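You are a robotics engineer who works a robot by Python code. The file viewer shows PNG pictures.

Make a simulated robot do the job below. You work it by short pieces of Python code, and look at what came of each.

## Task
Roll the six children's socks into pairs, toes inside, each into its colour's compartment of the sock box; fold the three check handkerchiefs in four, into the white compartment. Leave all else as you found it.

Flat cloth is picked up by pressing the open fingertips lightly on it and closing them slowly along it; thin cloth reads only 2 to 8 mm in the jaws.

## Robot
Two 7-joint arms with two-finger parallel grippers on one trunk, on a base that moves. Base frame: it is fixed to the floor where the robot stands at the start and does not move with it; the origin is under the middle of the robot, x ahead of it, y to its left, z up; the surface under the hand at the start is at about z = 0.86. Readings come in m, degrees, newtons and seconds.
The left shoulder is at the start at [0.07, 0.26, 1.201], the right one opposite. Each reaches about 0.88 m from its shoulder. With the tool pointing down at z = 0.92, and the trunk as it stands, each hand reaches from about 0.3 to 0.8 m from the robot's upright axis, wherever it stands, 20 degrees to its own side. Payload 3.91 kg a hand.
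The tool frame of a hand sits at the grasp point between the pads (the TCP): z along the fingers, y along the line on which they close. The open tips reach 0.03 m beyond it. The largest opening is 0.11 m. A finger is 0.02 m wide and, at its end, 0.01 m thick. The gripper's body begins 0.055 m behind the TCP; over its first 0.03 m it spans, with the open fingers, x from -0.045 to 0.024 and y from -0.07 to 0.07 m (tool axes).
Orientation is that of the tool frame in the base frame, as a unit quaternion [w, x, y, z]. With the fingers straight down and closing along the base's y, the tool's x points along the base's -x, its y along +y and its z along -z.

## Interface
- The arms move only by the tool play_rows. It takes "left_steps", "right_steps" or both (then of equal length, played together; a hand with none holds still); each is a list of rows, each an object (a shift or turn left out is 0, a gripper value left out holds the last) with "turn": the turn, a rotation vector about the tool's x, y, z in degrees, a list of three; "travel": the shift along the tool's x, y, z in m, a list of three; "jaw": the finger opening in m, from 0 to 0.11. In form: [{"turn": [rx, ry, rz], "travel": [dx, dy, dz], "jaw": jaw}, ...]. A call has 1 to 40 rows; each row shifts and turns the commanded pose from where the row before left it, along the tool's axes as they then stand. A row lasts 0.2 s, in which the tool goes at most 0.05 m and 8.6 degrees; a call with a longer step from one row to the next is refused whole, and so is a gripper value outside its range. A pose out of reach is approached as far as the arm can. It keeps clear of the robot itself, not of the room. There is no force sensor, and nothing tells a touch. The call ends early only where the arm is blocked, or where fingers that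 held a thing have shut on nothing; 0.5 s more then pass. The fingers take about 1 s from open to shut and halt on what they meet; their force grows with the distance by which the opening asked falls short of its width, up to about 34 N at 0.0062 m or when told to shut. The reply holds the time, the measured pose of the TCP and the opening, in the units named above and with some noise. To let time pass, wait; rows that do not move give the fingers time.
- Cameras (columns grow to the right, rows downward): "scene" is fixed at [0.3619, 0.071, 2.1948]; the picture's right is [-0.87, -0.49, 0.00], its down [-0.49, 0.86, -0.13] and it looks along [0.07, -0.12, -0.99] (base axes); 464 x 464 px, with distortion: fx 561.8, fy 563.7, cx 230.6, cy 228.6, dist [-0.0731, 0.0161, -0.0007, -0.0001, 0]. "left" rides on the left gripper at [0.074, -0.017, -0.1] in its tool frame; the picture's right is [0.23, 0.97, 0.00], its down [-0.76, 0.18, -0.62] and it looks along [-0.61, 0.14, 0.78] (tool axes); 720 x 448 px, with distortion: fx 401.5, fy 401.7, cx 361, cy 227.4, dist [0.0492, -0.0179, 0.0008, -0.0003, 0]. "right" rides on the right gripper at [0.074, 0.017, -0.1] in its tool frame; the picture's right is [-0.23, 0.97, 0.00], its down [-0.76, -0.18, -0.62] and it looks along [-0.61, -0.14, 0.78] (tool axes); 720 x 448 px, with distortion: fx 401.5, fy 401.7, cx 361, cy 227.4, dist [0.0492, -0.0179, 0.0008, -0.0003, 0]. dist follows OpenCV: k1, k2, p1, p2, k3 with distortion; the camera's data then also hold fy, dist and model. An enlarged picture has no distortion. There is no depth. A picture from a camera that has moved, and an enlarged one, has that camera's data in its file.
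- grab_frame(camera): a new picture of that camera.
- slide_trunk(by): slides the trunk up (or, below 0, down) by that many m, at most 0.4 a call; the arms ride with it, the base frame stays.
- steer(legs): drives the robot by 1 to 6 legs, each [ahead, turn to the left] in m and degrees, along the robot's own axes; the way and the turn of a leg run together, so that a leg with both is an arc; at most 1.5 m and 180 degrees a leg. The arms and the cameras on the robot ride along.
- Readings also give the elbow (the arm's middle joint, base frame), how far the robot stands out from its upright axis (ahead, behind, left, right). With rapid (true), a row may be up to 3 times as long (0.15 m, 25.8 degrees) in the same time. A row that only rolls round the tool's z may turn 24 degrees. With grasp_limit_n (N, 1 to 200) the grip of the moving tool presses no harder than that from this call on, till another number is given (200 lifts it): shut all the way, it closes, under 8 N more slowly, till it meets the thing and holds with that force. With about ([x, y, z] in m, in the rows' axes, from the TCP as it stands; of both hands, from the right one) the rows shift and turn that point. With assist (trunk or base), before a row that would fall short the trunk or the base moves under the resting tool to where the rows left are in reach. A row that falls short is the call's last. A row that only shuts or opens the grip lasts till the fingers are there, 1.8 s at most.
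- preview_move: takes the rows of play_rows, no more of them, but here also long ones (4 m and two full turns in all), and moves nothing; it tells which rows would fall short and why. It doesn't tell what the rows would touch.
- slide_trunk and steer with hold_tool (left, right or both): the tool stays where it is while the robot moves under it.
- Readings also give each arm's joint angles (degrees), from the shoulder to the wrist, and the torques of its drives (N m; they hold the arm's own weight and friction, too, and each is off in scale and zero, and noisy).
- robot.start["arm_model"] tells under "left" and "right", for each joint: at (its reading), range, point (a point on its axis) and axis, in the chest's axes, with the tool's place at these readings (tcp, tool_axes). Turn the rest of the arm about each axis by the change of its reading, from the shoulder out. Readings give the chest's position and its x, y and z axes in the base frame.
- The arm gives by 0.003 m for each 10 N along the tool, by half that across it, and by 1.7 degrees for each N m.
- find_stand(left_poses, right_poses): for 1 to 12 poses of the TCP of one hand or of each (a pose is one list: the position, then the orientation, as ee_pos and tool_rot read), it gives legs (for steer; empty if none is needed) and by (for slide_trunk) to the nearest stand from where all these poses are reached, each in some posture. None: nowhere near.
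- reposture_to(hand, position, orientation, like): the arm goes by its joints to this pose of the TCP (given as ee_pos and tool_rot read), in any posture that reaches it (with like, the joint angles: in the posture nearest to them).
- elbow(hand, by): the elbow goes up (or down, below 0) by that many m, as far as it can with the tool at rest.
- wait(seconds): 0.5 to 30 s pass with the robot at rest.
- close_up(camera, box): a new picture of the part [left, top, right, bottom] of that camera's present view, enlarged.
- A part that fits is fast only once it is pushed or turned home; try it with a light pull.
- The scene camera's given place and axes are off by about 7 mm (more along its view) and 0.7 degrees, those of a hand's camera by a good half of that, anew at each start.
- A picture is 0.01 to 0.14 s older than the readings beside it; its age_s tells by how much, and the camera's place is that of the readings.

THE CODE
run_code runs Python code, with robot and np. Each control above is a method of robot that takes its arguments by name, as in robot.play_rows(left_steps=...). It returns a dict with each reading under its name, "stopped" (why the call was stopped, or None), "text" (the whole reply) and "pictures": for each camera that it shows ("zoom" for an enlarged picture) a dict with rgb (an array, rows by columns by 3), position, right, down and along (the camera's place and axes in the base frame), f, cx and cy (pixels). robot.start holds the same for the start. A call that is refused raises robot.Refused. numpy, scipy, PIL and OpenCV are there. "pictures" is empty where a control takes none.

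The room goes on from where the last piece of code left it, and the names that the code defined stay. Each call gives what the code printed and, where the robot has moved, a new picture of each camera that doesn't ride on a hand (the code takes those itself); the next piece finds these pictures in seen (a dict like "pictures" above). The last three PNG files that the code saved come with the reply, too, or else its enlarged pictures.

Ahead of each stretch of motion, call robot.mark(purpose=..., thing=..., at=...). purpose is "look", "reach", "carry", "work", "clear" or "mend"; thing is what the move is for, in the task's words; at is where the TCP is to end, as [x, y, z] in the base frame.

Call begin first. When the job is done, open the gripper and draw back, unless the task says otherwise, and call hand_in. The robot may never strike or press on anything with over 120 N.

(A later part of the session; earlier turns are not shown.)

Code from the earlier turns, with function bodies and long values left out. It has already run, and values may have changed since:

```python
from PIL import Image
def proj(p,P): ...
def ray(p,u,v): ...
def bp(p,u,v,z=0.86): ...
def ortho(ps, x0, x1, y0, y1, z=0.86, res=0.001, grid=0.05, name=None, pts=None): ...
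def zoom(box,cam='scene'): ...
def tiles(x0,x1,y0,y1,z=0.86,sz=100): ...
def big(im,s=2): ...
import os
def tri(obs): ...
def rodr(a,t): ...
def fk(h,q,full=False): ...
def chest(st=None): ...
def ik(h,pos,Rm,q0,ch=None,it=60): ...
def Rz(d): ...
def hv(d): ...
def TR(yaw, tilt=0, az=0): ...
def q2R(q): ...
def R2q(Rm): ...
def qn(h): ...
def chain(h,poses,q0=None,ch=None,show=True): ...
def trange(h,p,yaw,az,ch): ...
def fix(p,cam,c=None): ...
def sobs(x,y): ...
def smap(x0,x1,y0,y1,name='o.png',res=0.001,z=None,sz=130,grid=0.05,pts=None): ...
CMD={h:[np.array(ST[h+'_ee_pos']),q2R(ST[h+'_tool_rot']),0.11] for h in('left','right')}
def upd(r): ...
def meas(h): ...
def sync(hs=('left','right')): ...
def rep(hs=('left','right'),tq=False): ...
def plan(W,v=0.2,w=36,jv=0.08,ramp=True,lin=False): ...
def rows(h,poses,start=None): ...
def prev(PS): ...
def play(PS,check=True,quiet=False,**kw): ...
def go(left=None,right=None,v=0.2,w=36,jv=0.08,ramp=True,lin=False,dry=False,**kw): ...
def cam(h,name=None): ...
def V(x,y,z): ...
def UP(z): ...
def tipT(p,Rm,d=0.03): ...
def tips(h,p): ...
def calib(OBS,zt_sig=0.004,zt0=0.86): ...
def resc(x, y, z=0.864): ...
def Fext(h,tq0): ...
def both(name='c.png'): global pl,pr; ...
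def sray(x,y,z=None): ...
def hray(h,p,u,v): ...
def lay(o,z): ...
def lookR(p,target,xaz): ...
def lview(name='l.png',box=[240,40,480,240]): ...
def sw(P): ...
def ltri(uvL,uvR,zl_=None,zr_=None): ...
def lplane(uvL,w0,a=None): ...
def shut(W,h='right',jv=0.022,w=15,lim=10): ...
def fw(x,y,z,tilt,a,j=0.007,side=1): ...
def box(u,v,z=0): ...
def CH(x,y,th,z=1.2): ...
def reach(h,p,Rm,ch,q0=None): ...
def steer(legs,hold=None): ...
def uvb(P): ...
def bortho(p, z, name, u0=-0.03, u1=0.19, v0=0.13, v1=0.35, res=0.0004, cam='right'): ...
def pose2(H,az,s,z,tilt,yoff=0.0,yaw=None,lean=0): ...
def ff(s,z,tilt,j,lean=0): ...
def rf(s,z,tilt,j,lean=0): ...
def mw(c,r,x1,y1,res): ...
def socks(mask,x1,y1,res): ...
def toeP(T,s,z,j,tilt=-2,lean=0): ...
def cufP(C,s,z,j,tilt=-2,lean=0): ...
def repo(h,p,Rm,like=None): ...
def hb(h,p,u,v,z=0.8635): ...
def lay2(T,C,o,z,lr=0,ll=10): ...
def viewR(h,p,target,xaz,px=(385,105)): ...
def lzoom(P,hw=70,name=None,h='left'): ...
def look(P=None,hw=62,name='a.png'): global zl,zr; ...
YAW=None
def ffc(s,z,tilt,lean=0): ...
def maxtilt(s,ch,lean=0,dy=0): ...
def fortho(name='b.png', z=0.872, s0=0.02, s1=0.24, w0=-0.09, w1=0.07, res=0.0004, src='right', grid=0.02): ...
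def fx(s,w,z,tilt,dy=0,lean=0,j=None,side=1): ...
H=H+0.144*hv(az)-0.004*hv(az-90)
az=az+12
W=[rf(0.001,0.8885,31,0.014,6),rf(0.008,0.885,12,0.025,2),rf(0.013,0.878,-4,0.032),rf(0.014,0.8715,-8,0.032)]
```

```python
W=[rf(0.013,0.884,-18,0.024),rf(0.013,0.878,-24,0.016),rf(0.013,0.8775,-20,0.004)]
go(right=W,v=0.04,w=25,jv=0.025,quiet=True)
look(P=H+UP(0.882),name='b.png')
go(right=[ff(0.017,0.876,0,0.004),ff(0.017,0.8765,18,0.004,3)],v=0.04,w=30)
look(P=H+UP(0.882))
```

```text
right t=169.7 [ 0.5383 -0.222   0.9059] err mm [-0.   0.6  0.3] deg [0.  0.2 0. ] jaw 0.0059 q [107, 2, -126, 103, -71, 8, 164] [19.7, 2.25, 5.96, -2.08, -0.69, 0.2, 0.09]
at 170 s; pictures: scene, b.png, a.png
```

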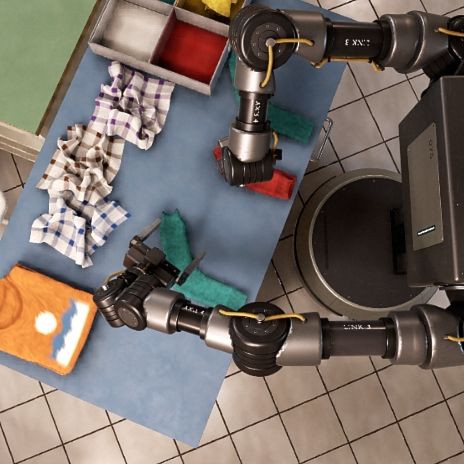

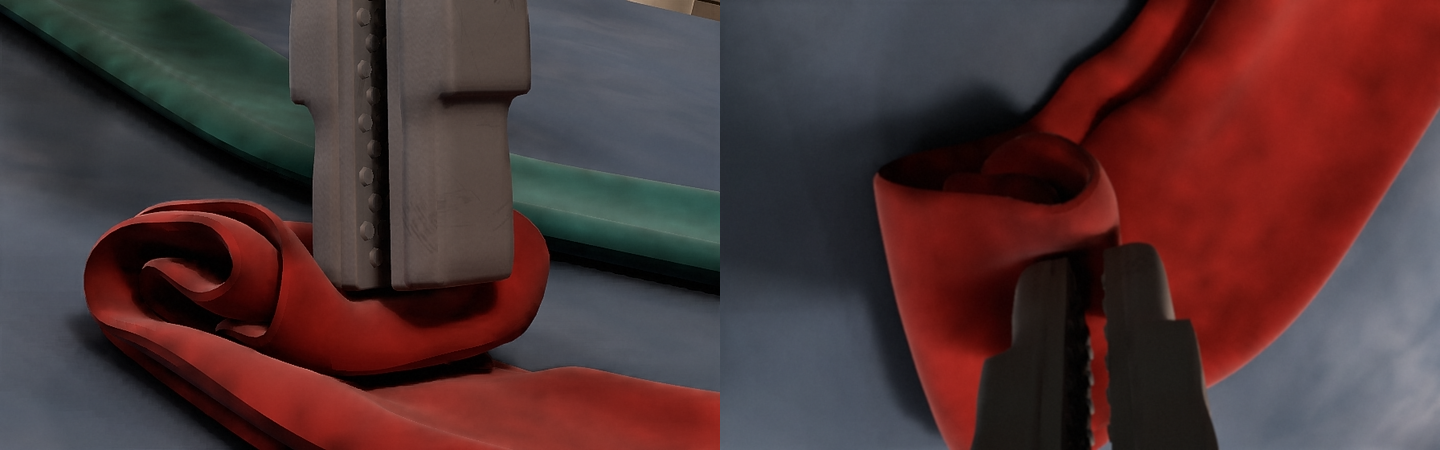

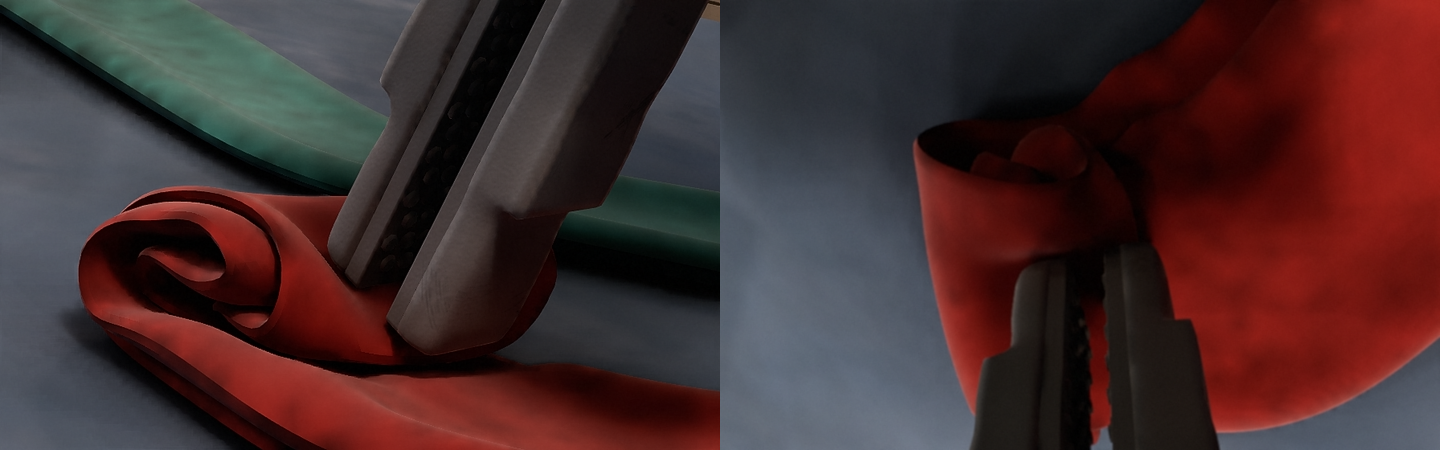

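```python
CMD['right'][2]=0.006
W=[ff(0.017,0.8775,30,0.012,6),ff(0.017,0.8775,32,0.026,6),ff(0.017,0.877,22,0.042,4),ff(0.017,0.876,6,0.05,1),ff(0.017,0.8745,-12,0.05)]
go(right=W,v=0.06,w=32,jv=0.04)
look(P=H+UP(0.882))
fortho(s0=-0.06,s1=0.16,z=0.876,w0=-0.1,w1=0.08);fortho('c.png',s0=-0.06,s1=0.16,z=0.868,w0=-0.15,w1=0.08,src='scene');
Image.fromarray(np.hstack([np.array(Image.open('b.png')),np.array(Image.open('c.png'))])).save('b.png');os.remove('c.png');print(H,az)
```

```text
right t=172.7 [ 0.5675 -0.2473  0.9029] err mm [0.2 0.1 4.3] deg [-0.1 -0.5  0. ] jaw 0.0487 q [103, 27, -120, 104, -55, 12, 144] [16.19, -0.09, 5.27, -1.53, 0.39, 0.07, 0.07]
[ 0.55650088 -0.23890511  0.        ] 141.8
at 173 s; pictures: scene, a.png, b.png
```

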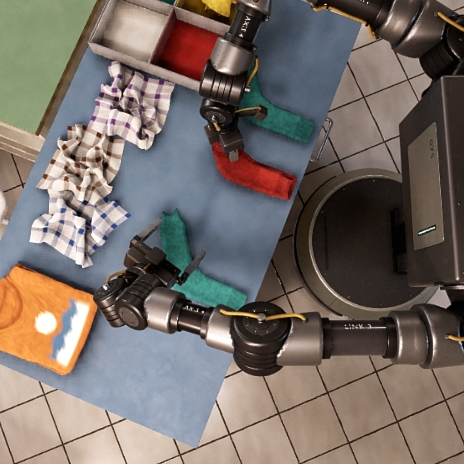

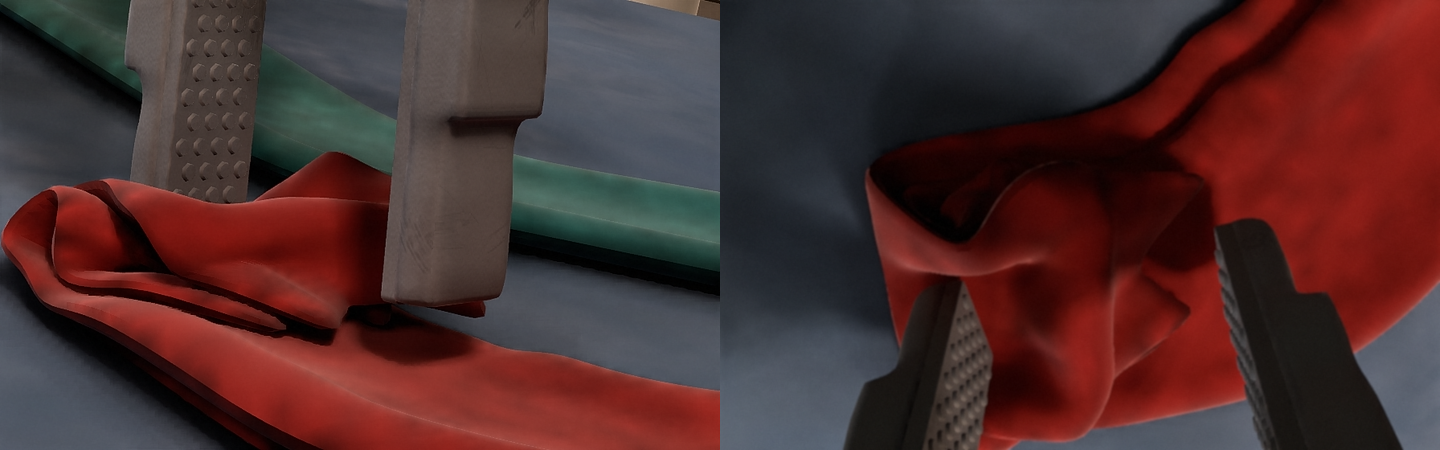

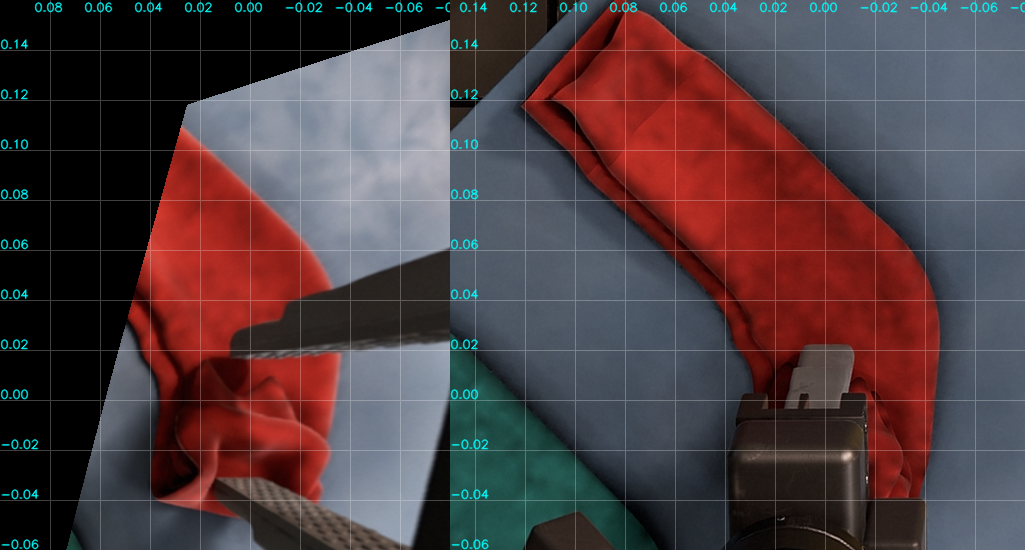

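```python
robot.mark(purpose='mend',thing='red socks',at=ff(0.0,0.868,-8,0.05)[0].tolist())
go(right=[ff(0.013,0.895,-12,0.05),ff(0.0,0.912,-10,0.05)],v=0.06,w=32,jv=0.04)
look(P=H-0.02*hv(az)+UP(0.878))
fortho(s0=-0.1,s1=0.1,z=0.873,w0=-0.08,w1=0.07);
```

```text
right t=174.2 [ 0.5803 -0.2578  0.9372] err mm [ 0.4 -0.4 -0. ] deg [ 0.2  0.1 -0.1] jaw 0.0487 q [107, 28, -120, 105, -57, 16, 144] [19.71, -0.3, 7.63, -2.28, 0.33, 0.47, 0.11]
at 174 s; pictures: scene, a.png, b.png
```

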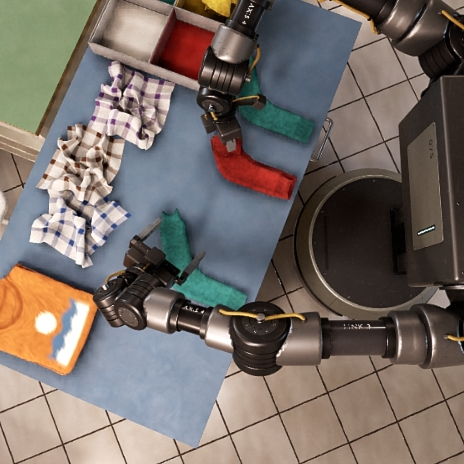

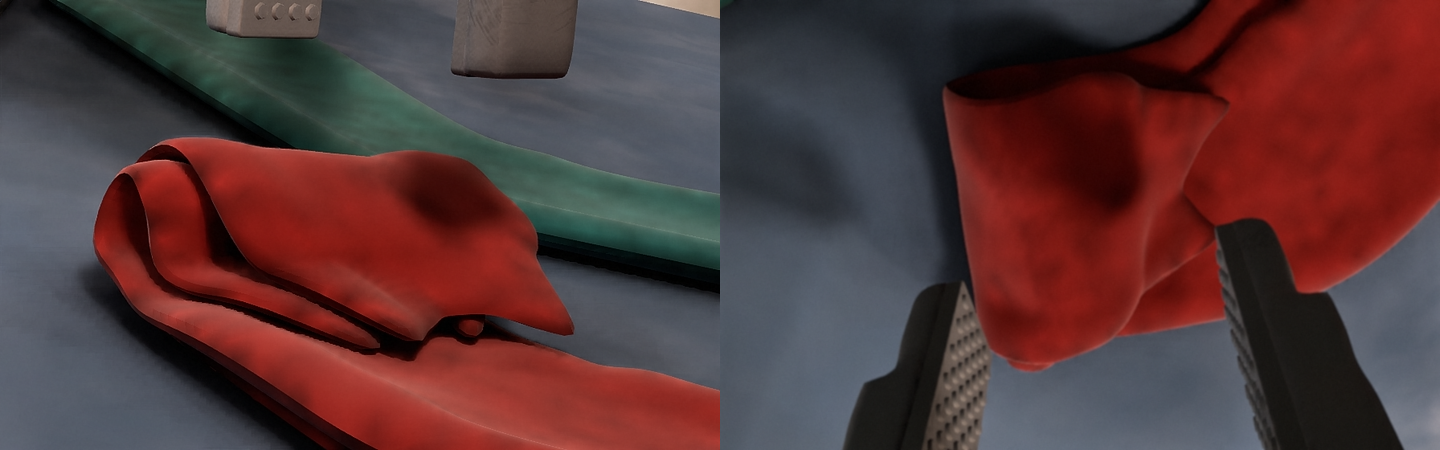

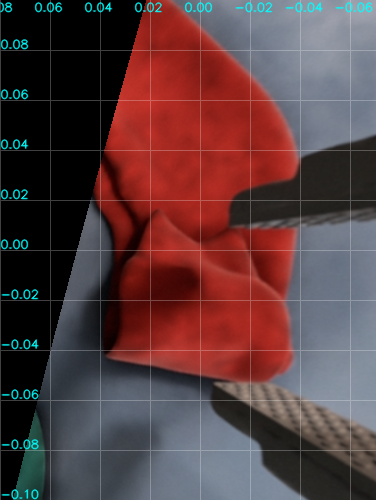

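```python
az=137
go(right=[ff(-0.009,0.895,-9,0.048),ff(-0.009,0.8672,-7.5,0.048)],v=0.06,w=25,jv=0.05,quiet=True)
shut([ff(-0.009,0.8675,-7,0.028),ff(-0.009,0.868,2,0.010)])
look(name='b.png')
j=0.007
W=[fx(-0.006,0,0.885,12,4,1),fx(0.011,-0.002,0.890,30,18,4),fx(0.027,-0.006,0.881,44,33,4)]
go(right=W,dry=True)
```

```text
right t=178.8 [ 0.5657 -0.2474  0.8989] err mm [-0.3  0.3  0.7] deg [0.2 0.2 0. ] jaw 0.0081 q [105, 19, -122, 106, -62, 6, 157] [19.58, 0.97, 6.43, -2.54, -0.04, 0.15, 0.24]
9 every row is in reach
at 179 s; pictures: scene, b.png
```

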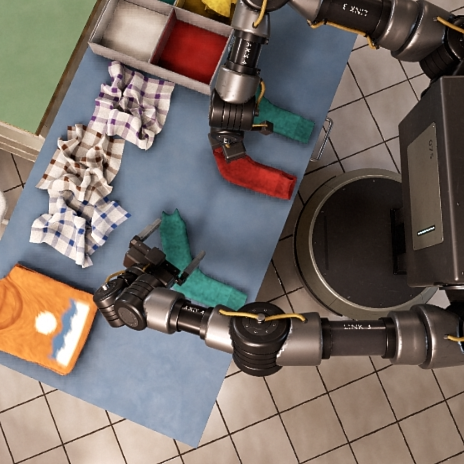

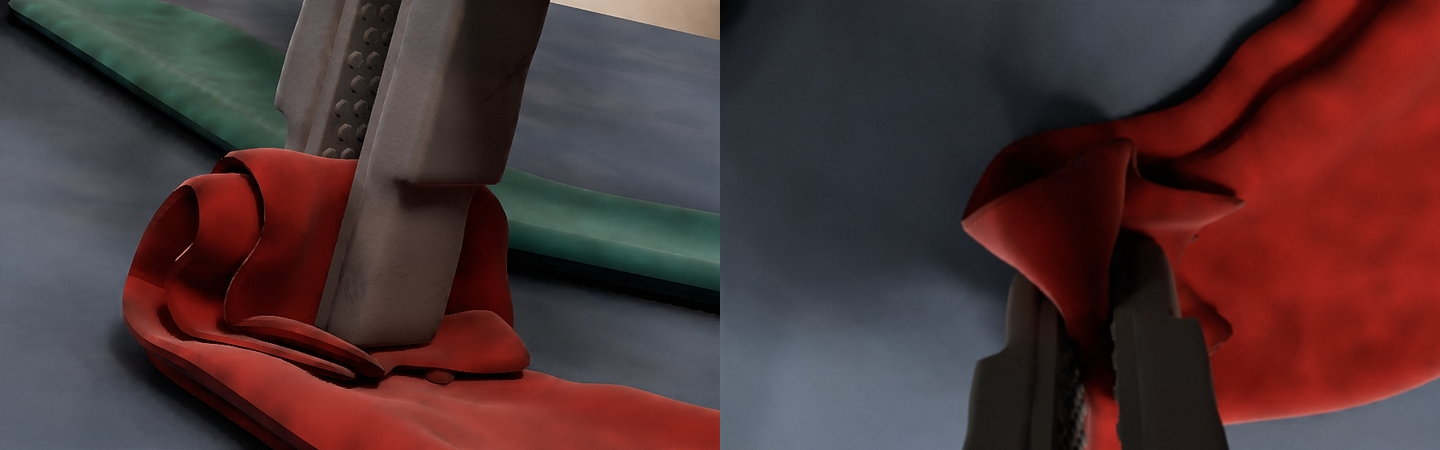

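```python
robot.mark(purpose='work',thing='red socks',at=W[-1][0].tolist())
j=0.008
go(right=[fx(-0.009,0,0.888,14,4,1),fx(0.0,-0.001,0.896,28,12,3)],v=0.06,w=30,quiet=True)
look(name='b.png')
go(right=[fx(0.016,-0.003,0.889,38,24,4),fx(0.027,-0.006,0.881,44,33,4)],v=0.06,w=30)
look()
```

```text
right t=184.4 [ 0.5154 -0.2188  0.9049] err mm [ 0.   0.9 -0.4] deg [-0.1  0.1 -0.2] jaw 0.0067 q [108, -20, -136, 113, -80, -8, 170] [17.73, 4.45, 3.16, -1.37, -1.42, 0.28, 0.11]
at 184 s; pictures: scene, b.png, a.png
```

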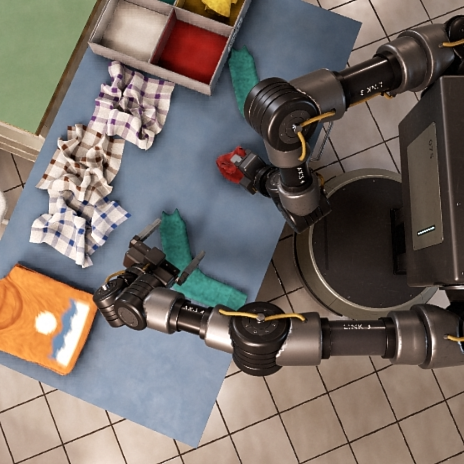

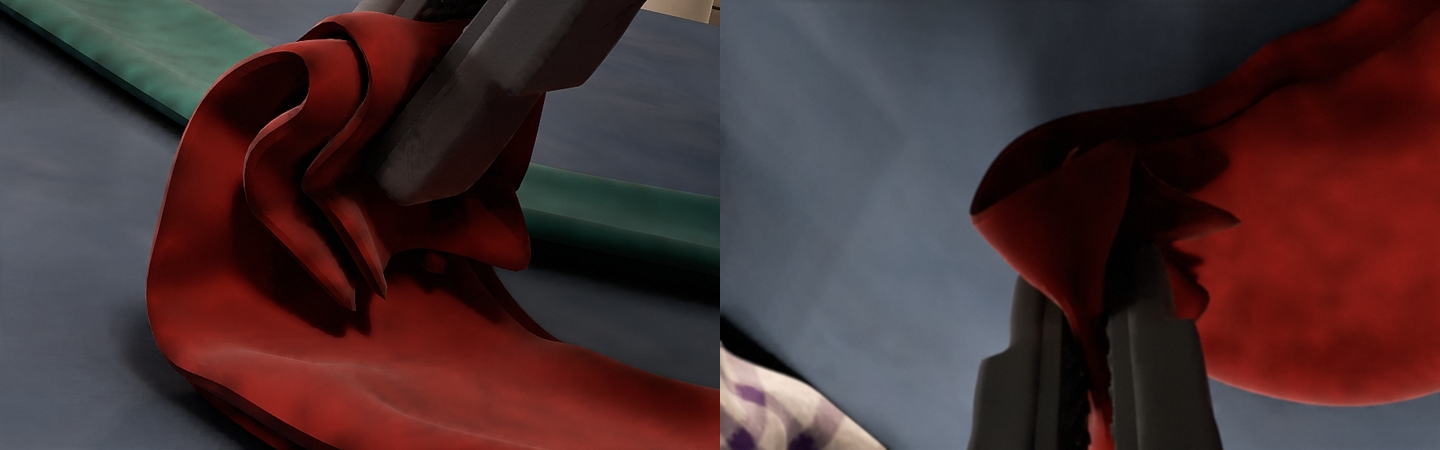

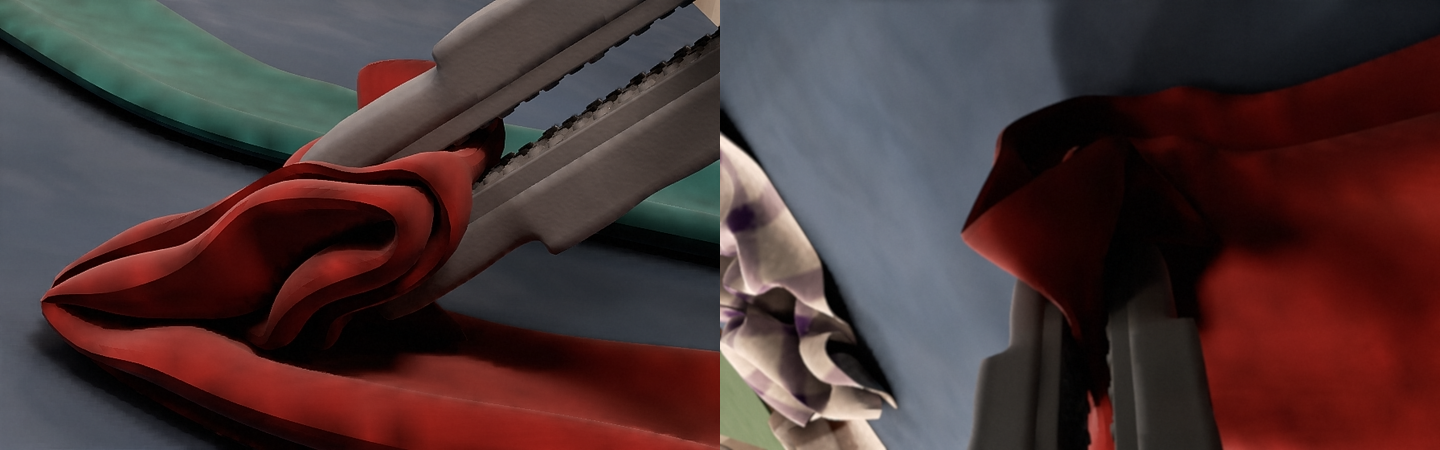

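```python
H=H+0.027*hv(az)-0.006*hv(az-90);az=az+33;CMD['right'][2]=0.007
W=[rf(0.001,0.889,34,0.016,3),rf(0.008,0.886,14,0.028,1),rf(0.013,0.878,-4,0.036),rf(0.014,0.872,-8,0.036)]
go(right=W,v=0.05,w=30,jv=0.03,grasp_limit_n=200)
look(name='b.png')
go(right=[rf(0.012,0.892,-8,0.036)],v=0.03,quiet=True)
look(P=H+UP(0.882))
```

```text
right t=186.9 [ 0.5053 -0.2193  0.9057] err mm [-0.1  0.8  1.5] deg [-0.   0.1 -0. ] jaw 0.0367 q [106, 16, -123, 108, -53, 13, 130] [18.39, 2.19, 7.01, -2.14, 0.47, 0.19, 0.18]
at 188 s; pictures: scene, b.png, a.png
```

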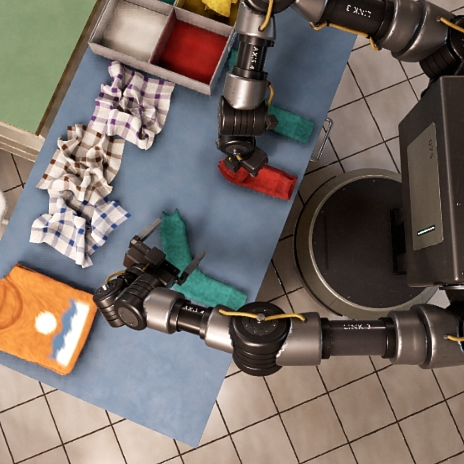

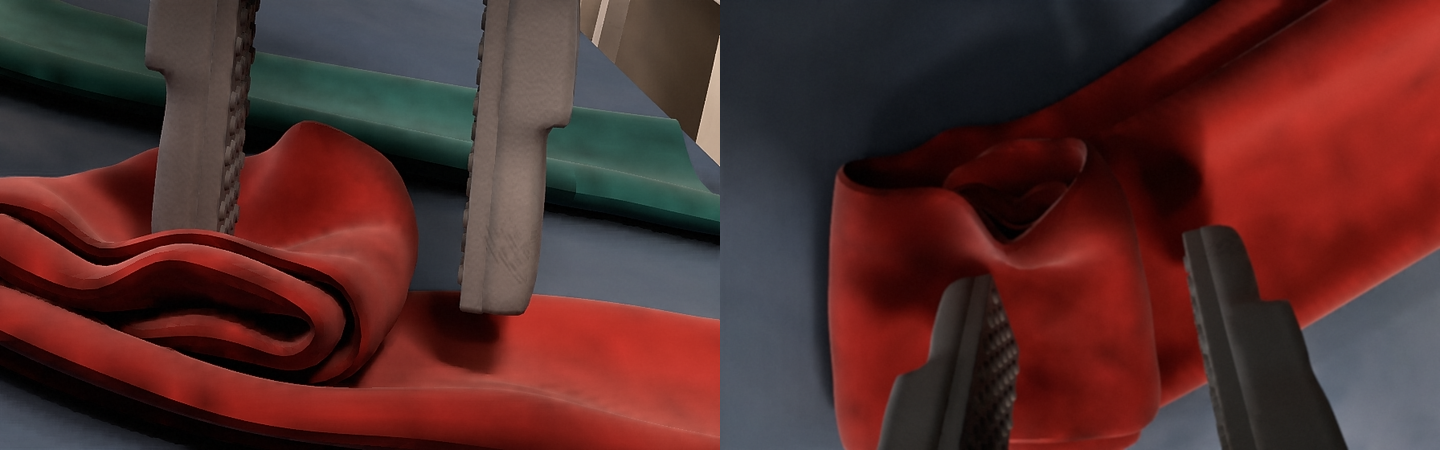

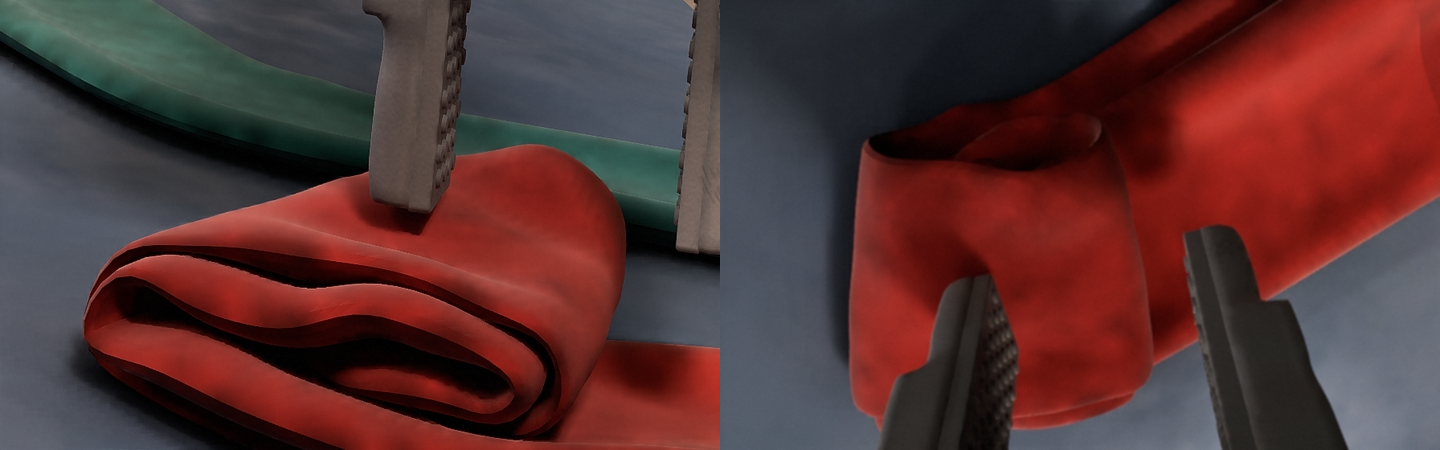

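```python
go(right=[rf(0.006,0.903,-9,0.04),ff(0.018,0.915,-11,0.052)],v=0.06,w=25,jv=0.05,quiet=True)
def two(s0,s1,w0,w1,z=0.876,zs=0.868):
    fortho('b.png',s0=s0,s1=s1,z=z,w0=w0,w1=w1);fortho('c.png',s0=s0,s1=s1,z=zs,w0=w0,w1=w1,src='scene');
    Image.fromarray(np.hstack([np.array(Image.open('b.png')),np.array(Image.open('c.png'))])).save('b.png');os.remove('c.png');print(H,az)
look(P=H+UP(0.882));two(-0.06,0.16,-0.11,0.07)
```

```text
[ 0.53266234 -0.22487928  0.        ] 170
at 190 s; pictures: scene, a.png, b.png
```

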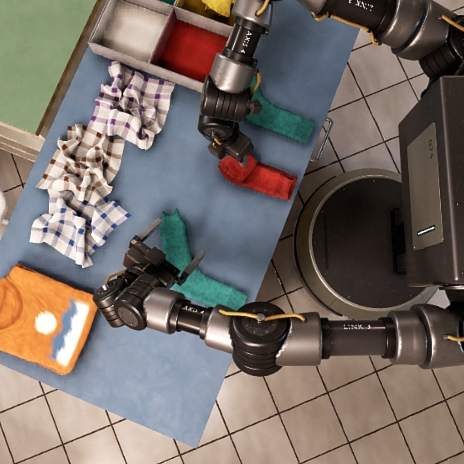

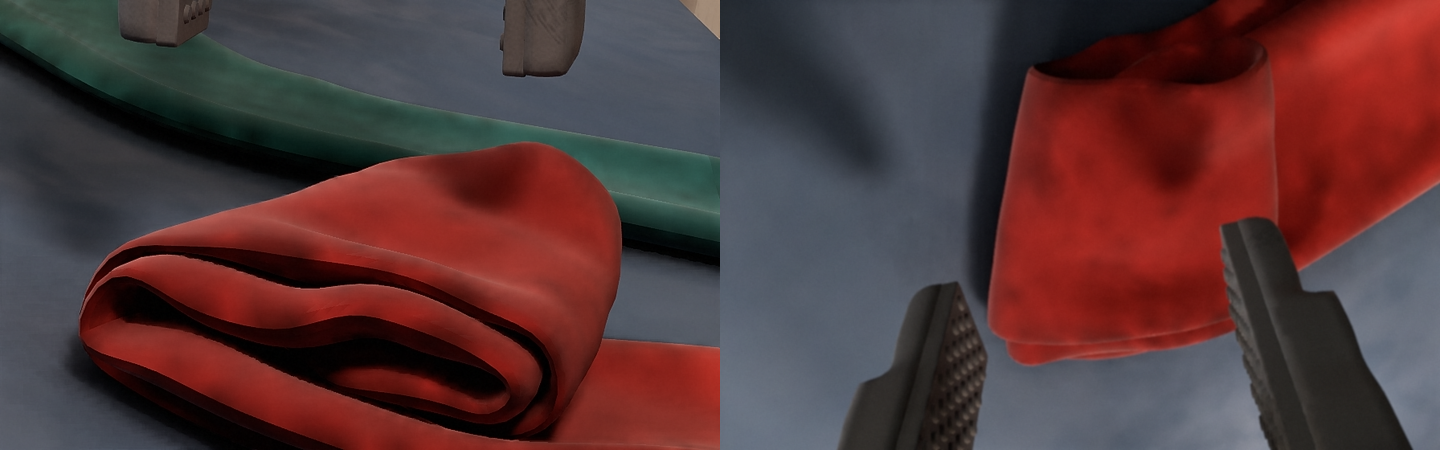

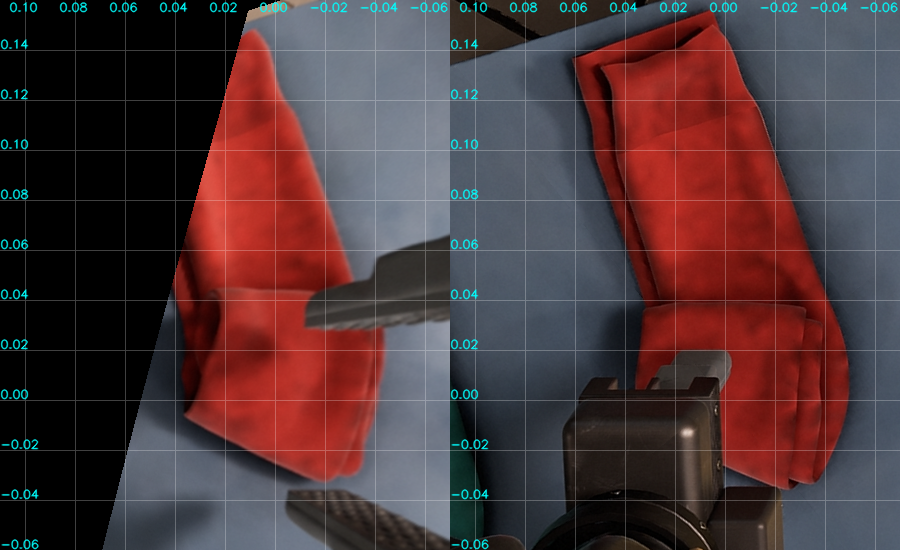

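```python
robot.mark(purpose='mend',thing='red socks',at=ff(-0.06,0.885,10,0.04)[0].tolist())
W=[fx(0.022,0,0.905,8,-3,j=0.04)+(0.04,),fx(0.022,0,0.880,14,-5,2,j=0.04),fx(-0.012,-0.010,0.882,14,-20,2,j=0.04),fx(-0.048,-0.028,0.882,12,-36,2,j=0.04)]
go(right=W,v=0.06,w=30,jv=0.05)
look()
```

```text
right t=193.0 [ 0.5843 -0.2697  0.9156] err mm [-0.8 -0.   0.1] deg [ 0.1 -0.1  0. ] jaw 0.0403 q [107, 15, -125, 104, -69, 7, 161] [21.69, 0.73, 6.77, -2.11, -0.36, -0.02, 0.13]
at 193 s; pictures: scene, a.png
```

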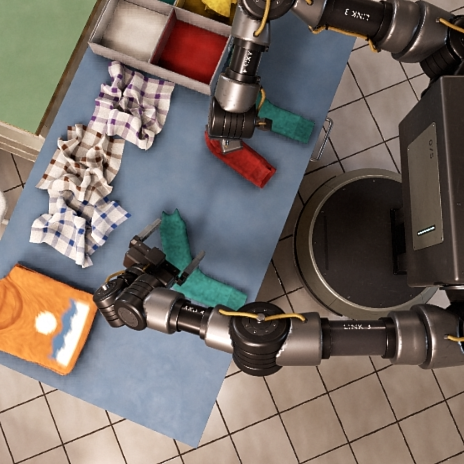

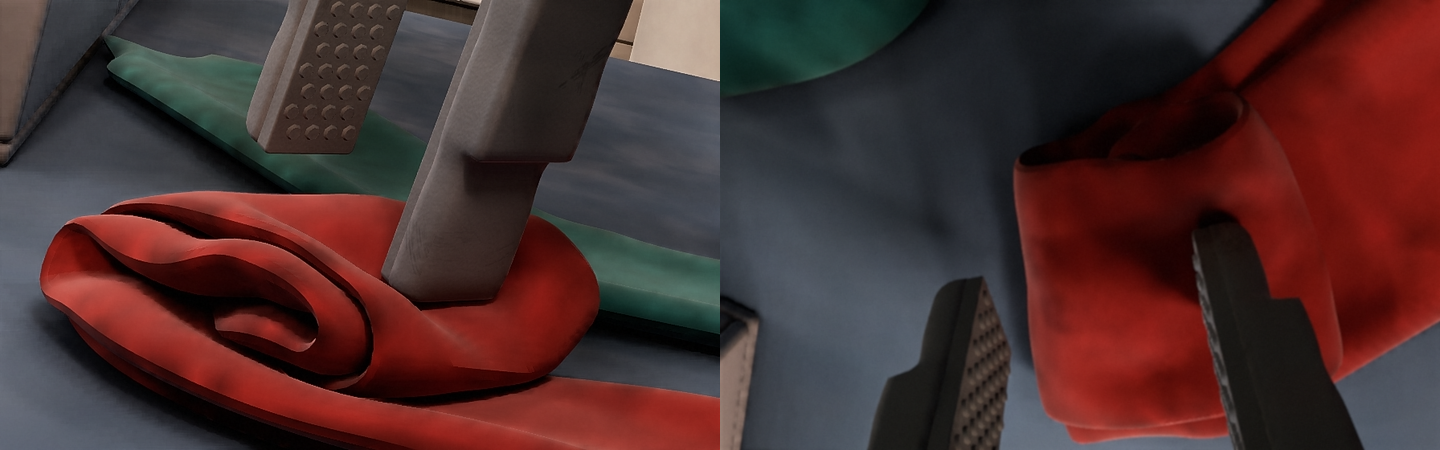

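```python
H=H-0.048*hv(170)-0.028*hv(80);az=134
two(-0.08,0.16,-0.11,0.07)
```

```text
[ 0.57507096 -0.26078901  0.        ] 134
at 193 s; pictures: b.png
```

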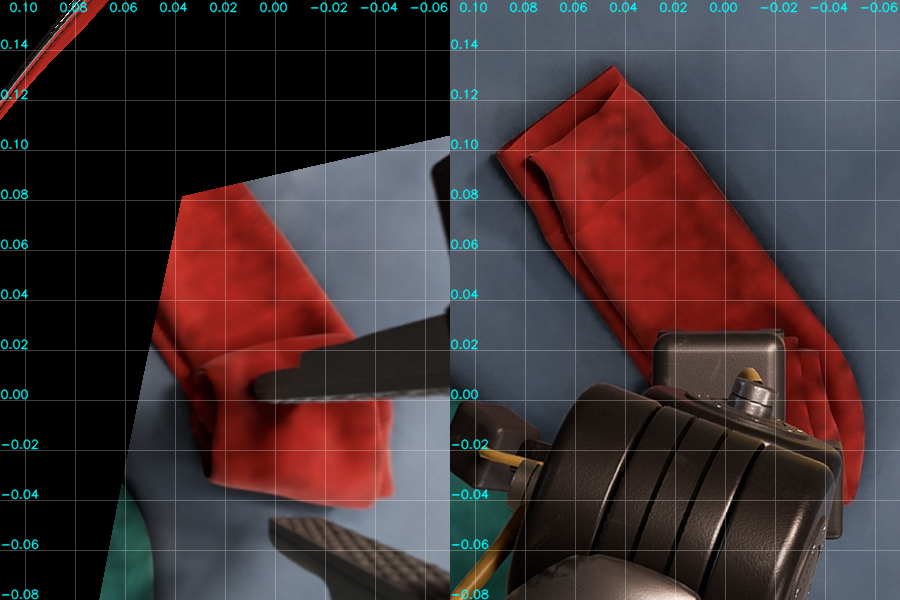

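```python
H=H+0.003*hv(az-90);CMD['right'][2]=0.04
W=[ff(0.004,0.896,14,0.036,2),ff(0.034,0.893,30,0.024,6),ff(0.037,0.868,33,0.024,7)]
W2=[ff(0.047,0.8655,18,0.05,4),ff(0.066,0.8638,9,0.104,2)]
go(right=W+W2,dry=True)
go(right=W,v=0.06,w=30,jv=0.05)
look(P=H+UP(0.88),name='b.png')
go(right=W2,v=0.05,w=25,jv=0.045)
look(P=H+UP(0.88))
```

```text
10 every row is in reach
  right t=195.4 [ 0.5497 -0.2253  0.9013] err mm [-0.2 -0.2  1.8] deg [-0.   0.   0.1] jaw 0.0238 q [106, -11, -135, 90, -77, 18, 169] [17.89, 3.21, 3.55, -2.53, -0.51, 0.03, 0.22]
  right t=198.2 [ 0.5643 -0.2434  0.9032] err mm [-0.3  0.7  1.7] deg [ 0.1  0.1 -0.1] jaw 0.1033 q [106, 12, -125, 103, -65, 8, 163] [18.57, 1.16, 5.19, -2.64, -0.09, 0.1, 0.15]
at 198 s; pictures: scene, b.png, a.png
```

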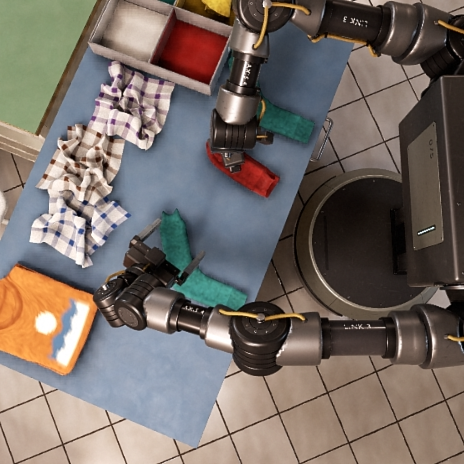

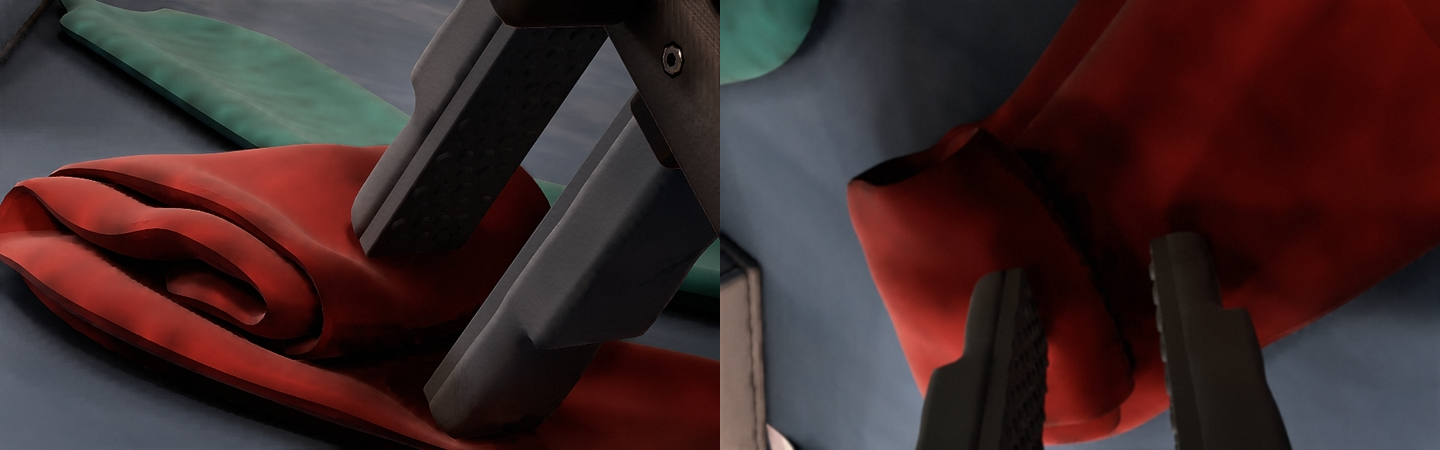

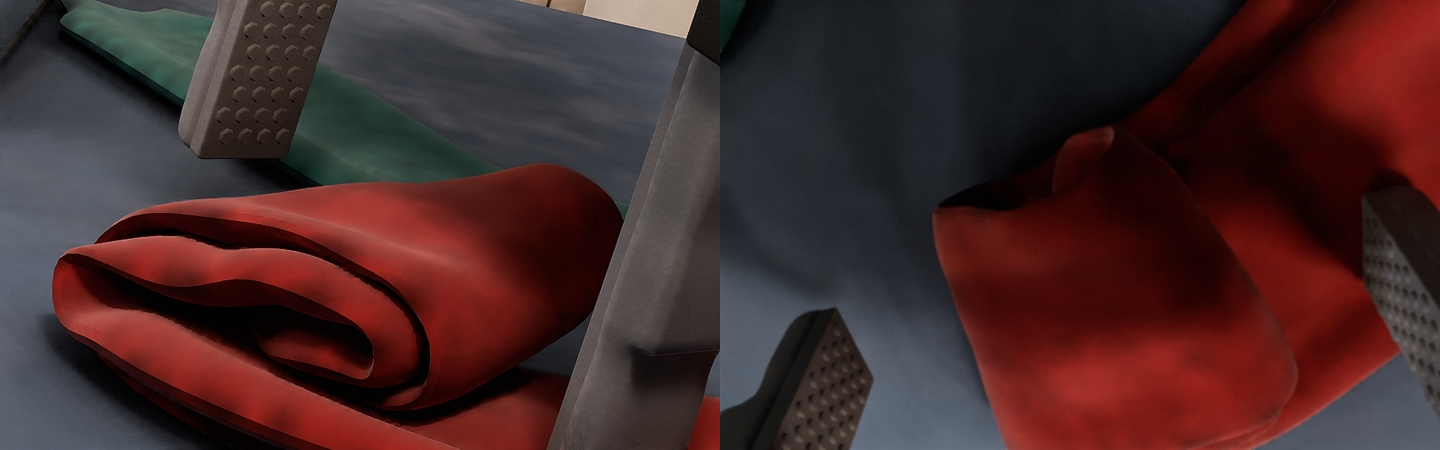

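```python
go(right=[ff(0.066,0.895,9,0.10,2),fx(0.088,-0.008,0.905,8,10,2,j=0.02)+(0.02,)],v=0.08,w=25,jv=0.09,quiet=True)
look(P=H+0.03*hv(az)+UP(0.88));two(-0.06,0.18,-0.11,0.07)
```

```text
[ 0.57722898 -0.25870503  0.        ] 134
at 200 s; pictures: scene, a.png, b.png
```

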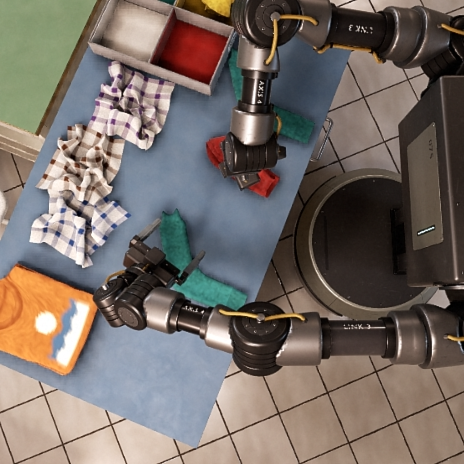

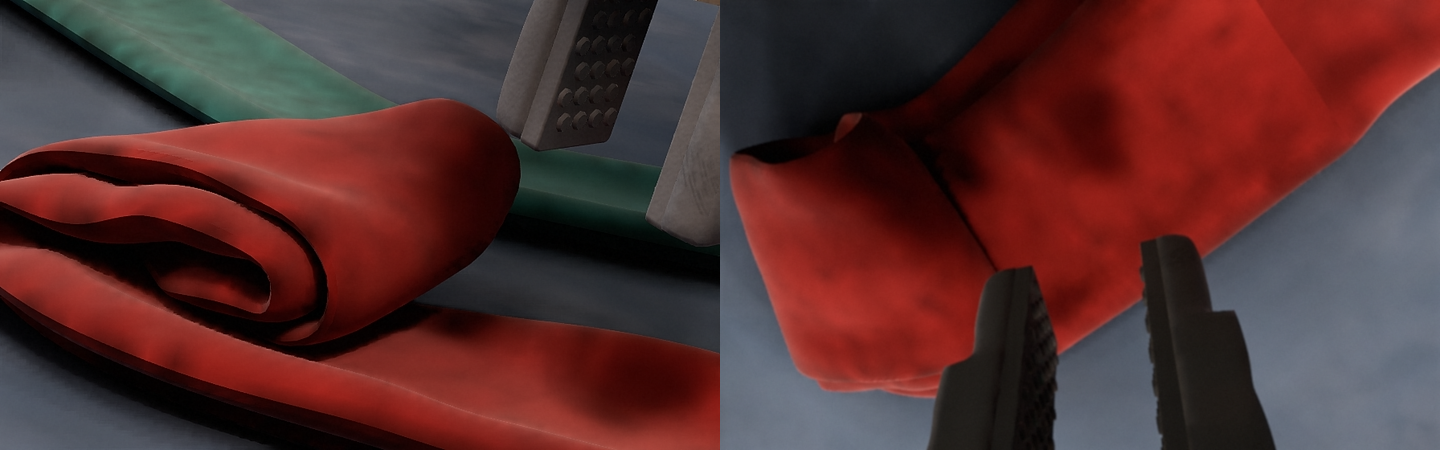

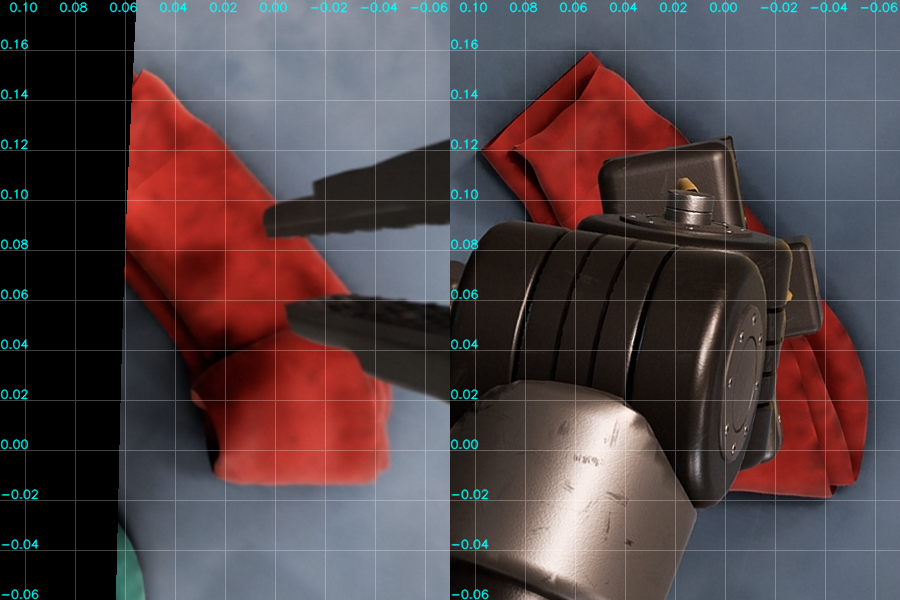

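```python
H=H+0.078*hv(az)-0.007*hv(az-90);az=az+8
W=[ff(0,0.885,16,0.012,3),ff(0,0.8658,18,0.012,3),ff(0,0.8656,16,0.032,3),ff(0,0.8672,28,0.057,5),ff(0,0.867,26,0.088,5),ff(0,0.8655,16,0.11,3)]
go(right=W,v=0.06,w=28,jv=0.05)
look(P=H-0.08*hv(az)+UP(0.885),hw=80)
```

```text
right t=203.7 [ 0.5536 -0.233   0.9105] err mm [-0.5  0.7  1. ] deg [ 0.2  0.3 -0.1] jaw 0.1095 q [108, 5, -127, 103, -68, 8, 161] [19.39, 2.46, 5.07, -2.57, -0.56, -0.06, 0.24]
at 204 s; pictures: scene, a.png
```

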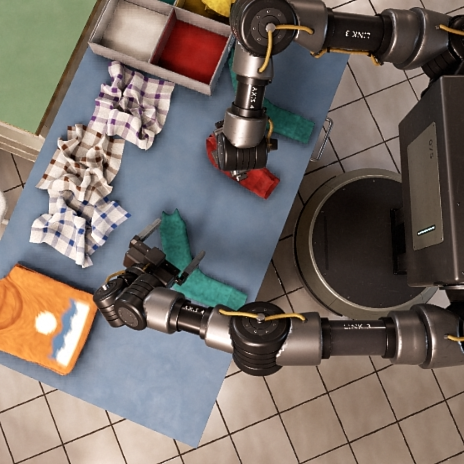

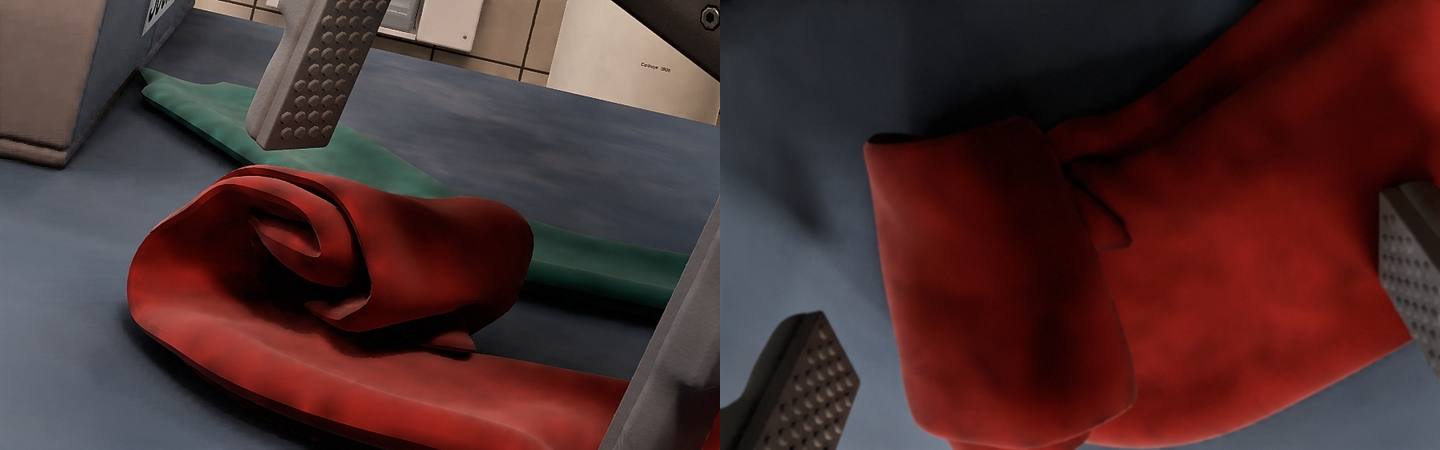

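```python
go(right=[ff(-0.005,0.893,8,0.10,2),ff(-0.045,0.915,-8,0.06)],v=0.08,w=28,jv=0.06,quiet=True)
look(P=H-0.07*hv(az)+UP(0.88),hw=48);two(-0.13,0.12,-0.10,0.08,z=0.879)
```

```text
[ 0.51801025 -0.20745914  0.        ] 142
at 205 s; pictures: scene, a.png, b.png
```

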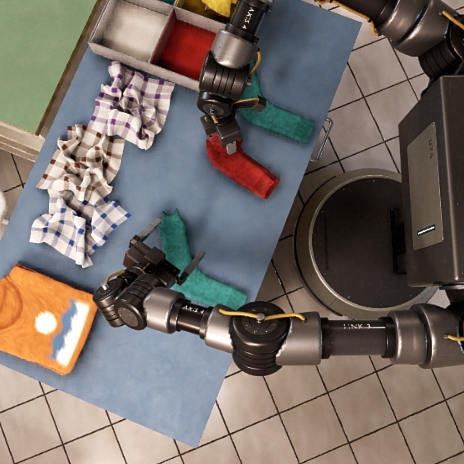

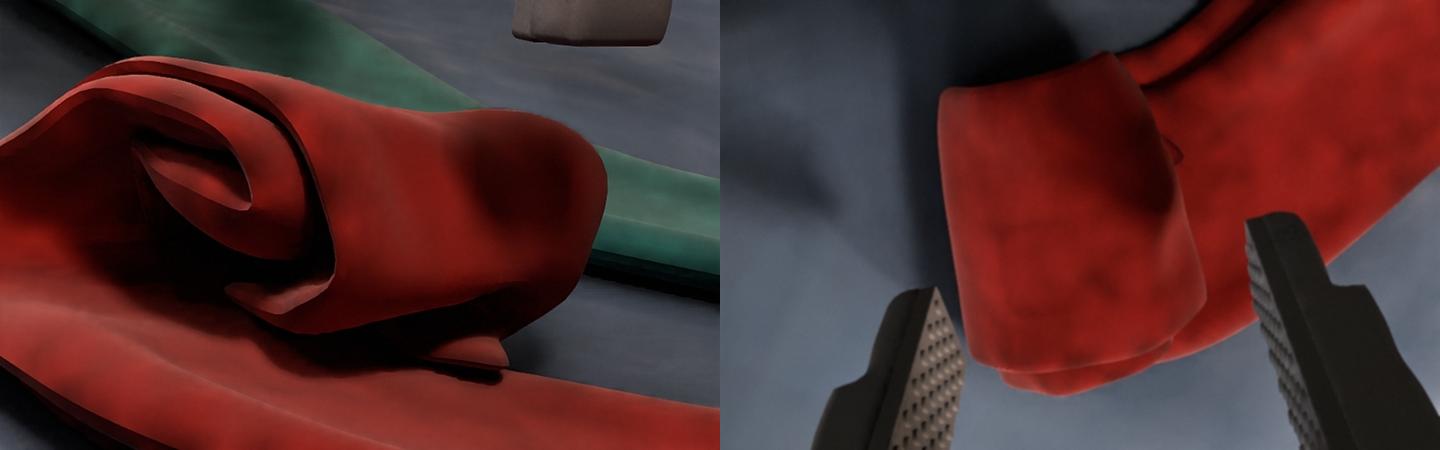

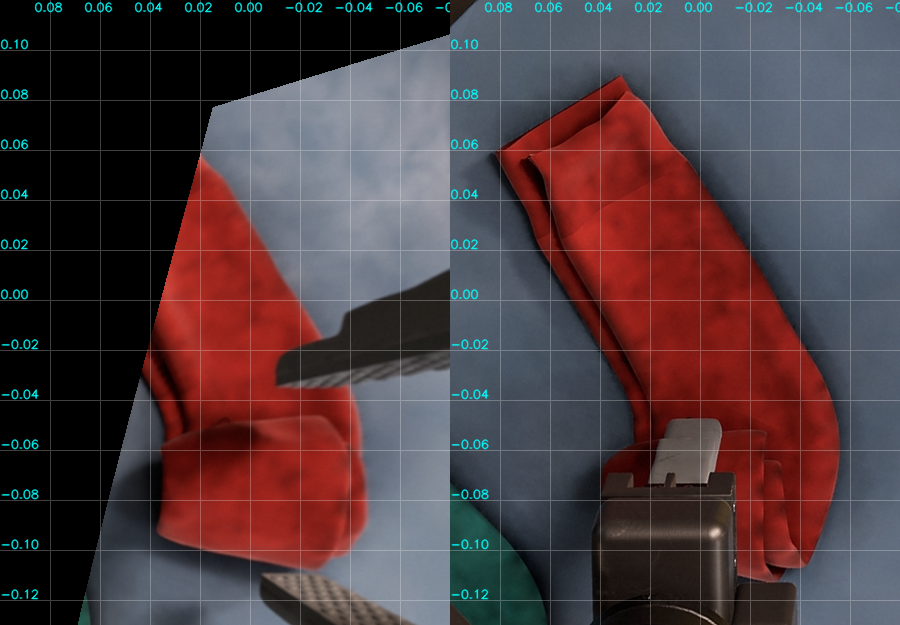

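```python
H=H-0.047*hv(az)+0.005*hv(az-90);az=140
robot.mark(purpose='work',thing='red socks',at=ff(0.01,0.88,40,0.012)[0].tolist())
go(right=[ff(0.001,0.895,-6,0.066),ff(0.001,0.868,-4.5,0.066)],v=0.06,w=25,jv=0.05,quiet=True)
go(right=[ff(0.001,0.868,-3,0.05),ff(0.001,0.8685,6,0.036)],jv=0.03,w=15,ramp=False,lin=True,quiet=True)
look(P=H-0.015*hv(az)+UP(0.885),hw=55,name='b.png')
shut([ff(0.001,0.870,14,0.02,2)],lim=8)
look(P=H-0.015*hv(az)+UP(0.885),hw=55)
```

```text
right t=211.3 [ 0.5595 -0.2325  0.9013] err mm [-0.4  0.1 -0.2] deg [-0.1 -0.1 -0. ] jaw 0.0112 q [106, 7, -125, 102, -69, 6, 161] [19.97, 1.92, 6.64, -1.64, -0.32, 0.12, 0.12]
at 213 s; pictures: scene, b.png, a.png
```

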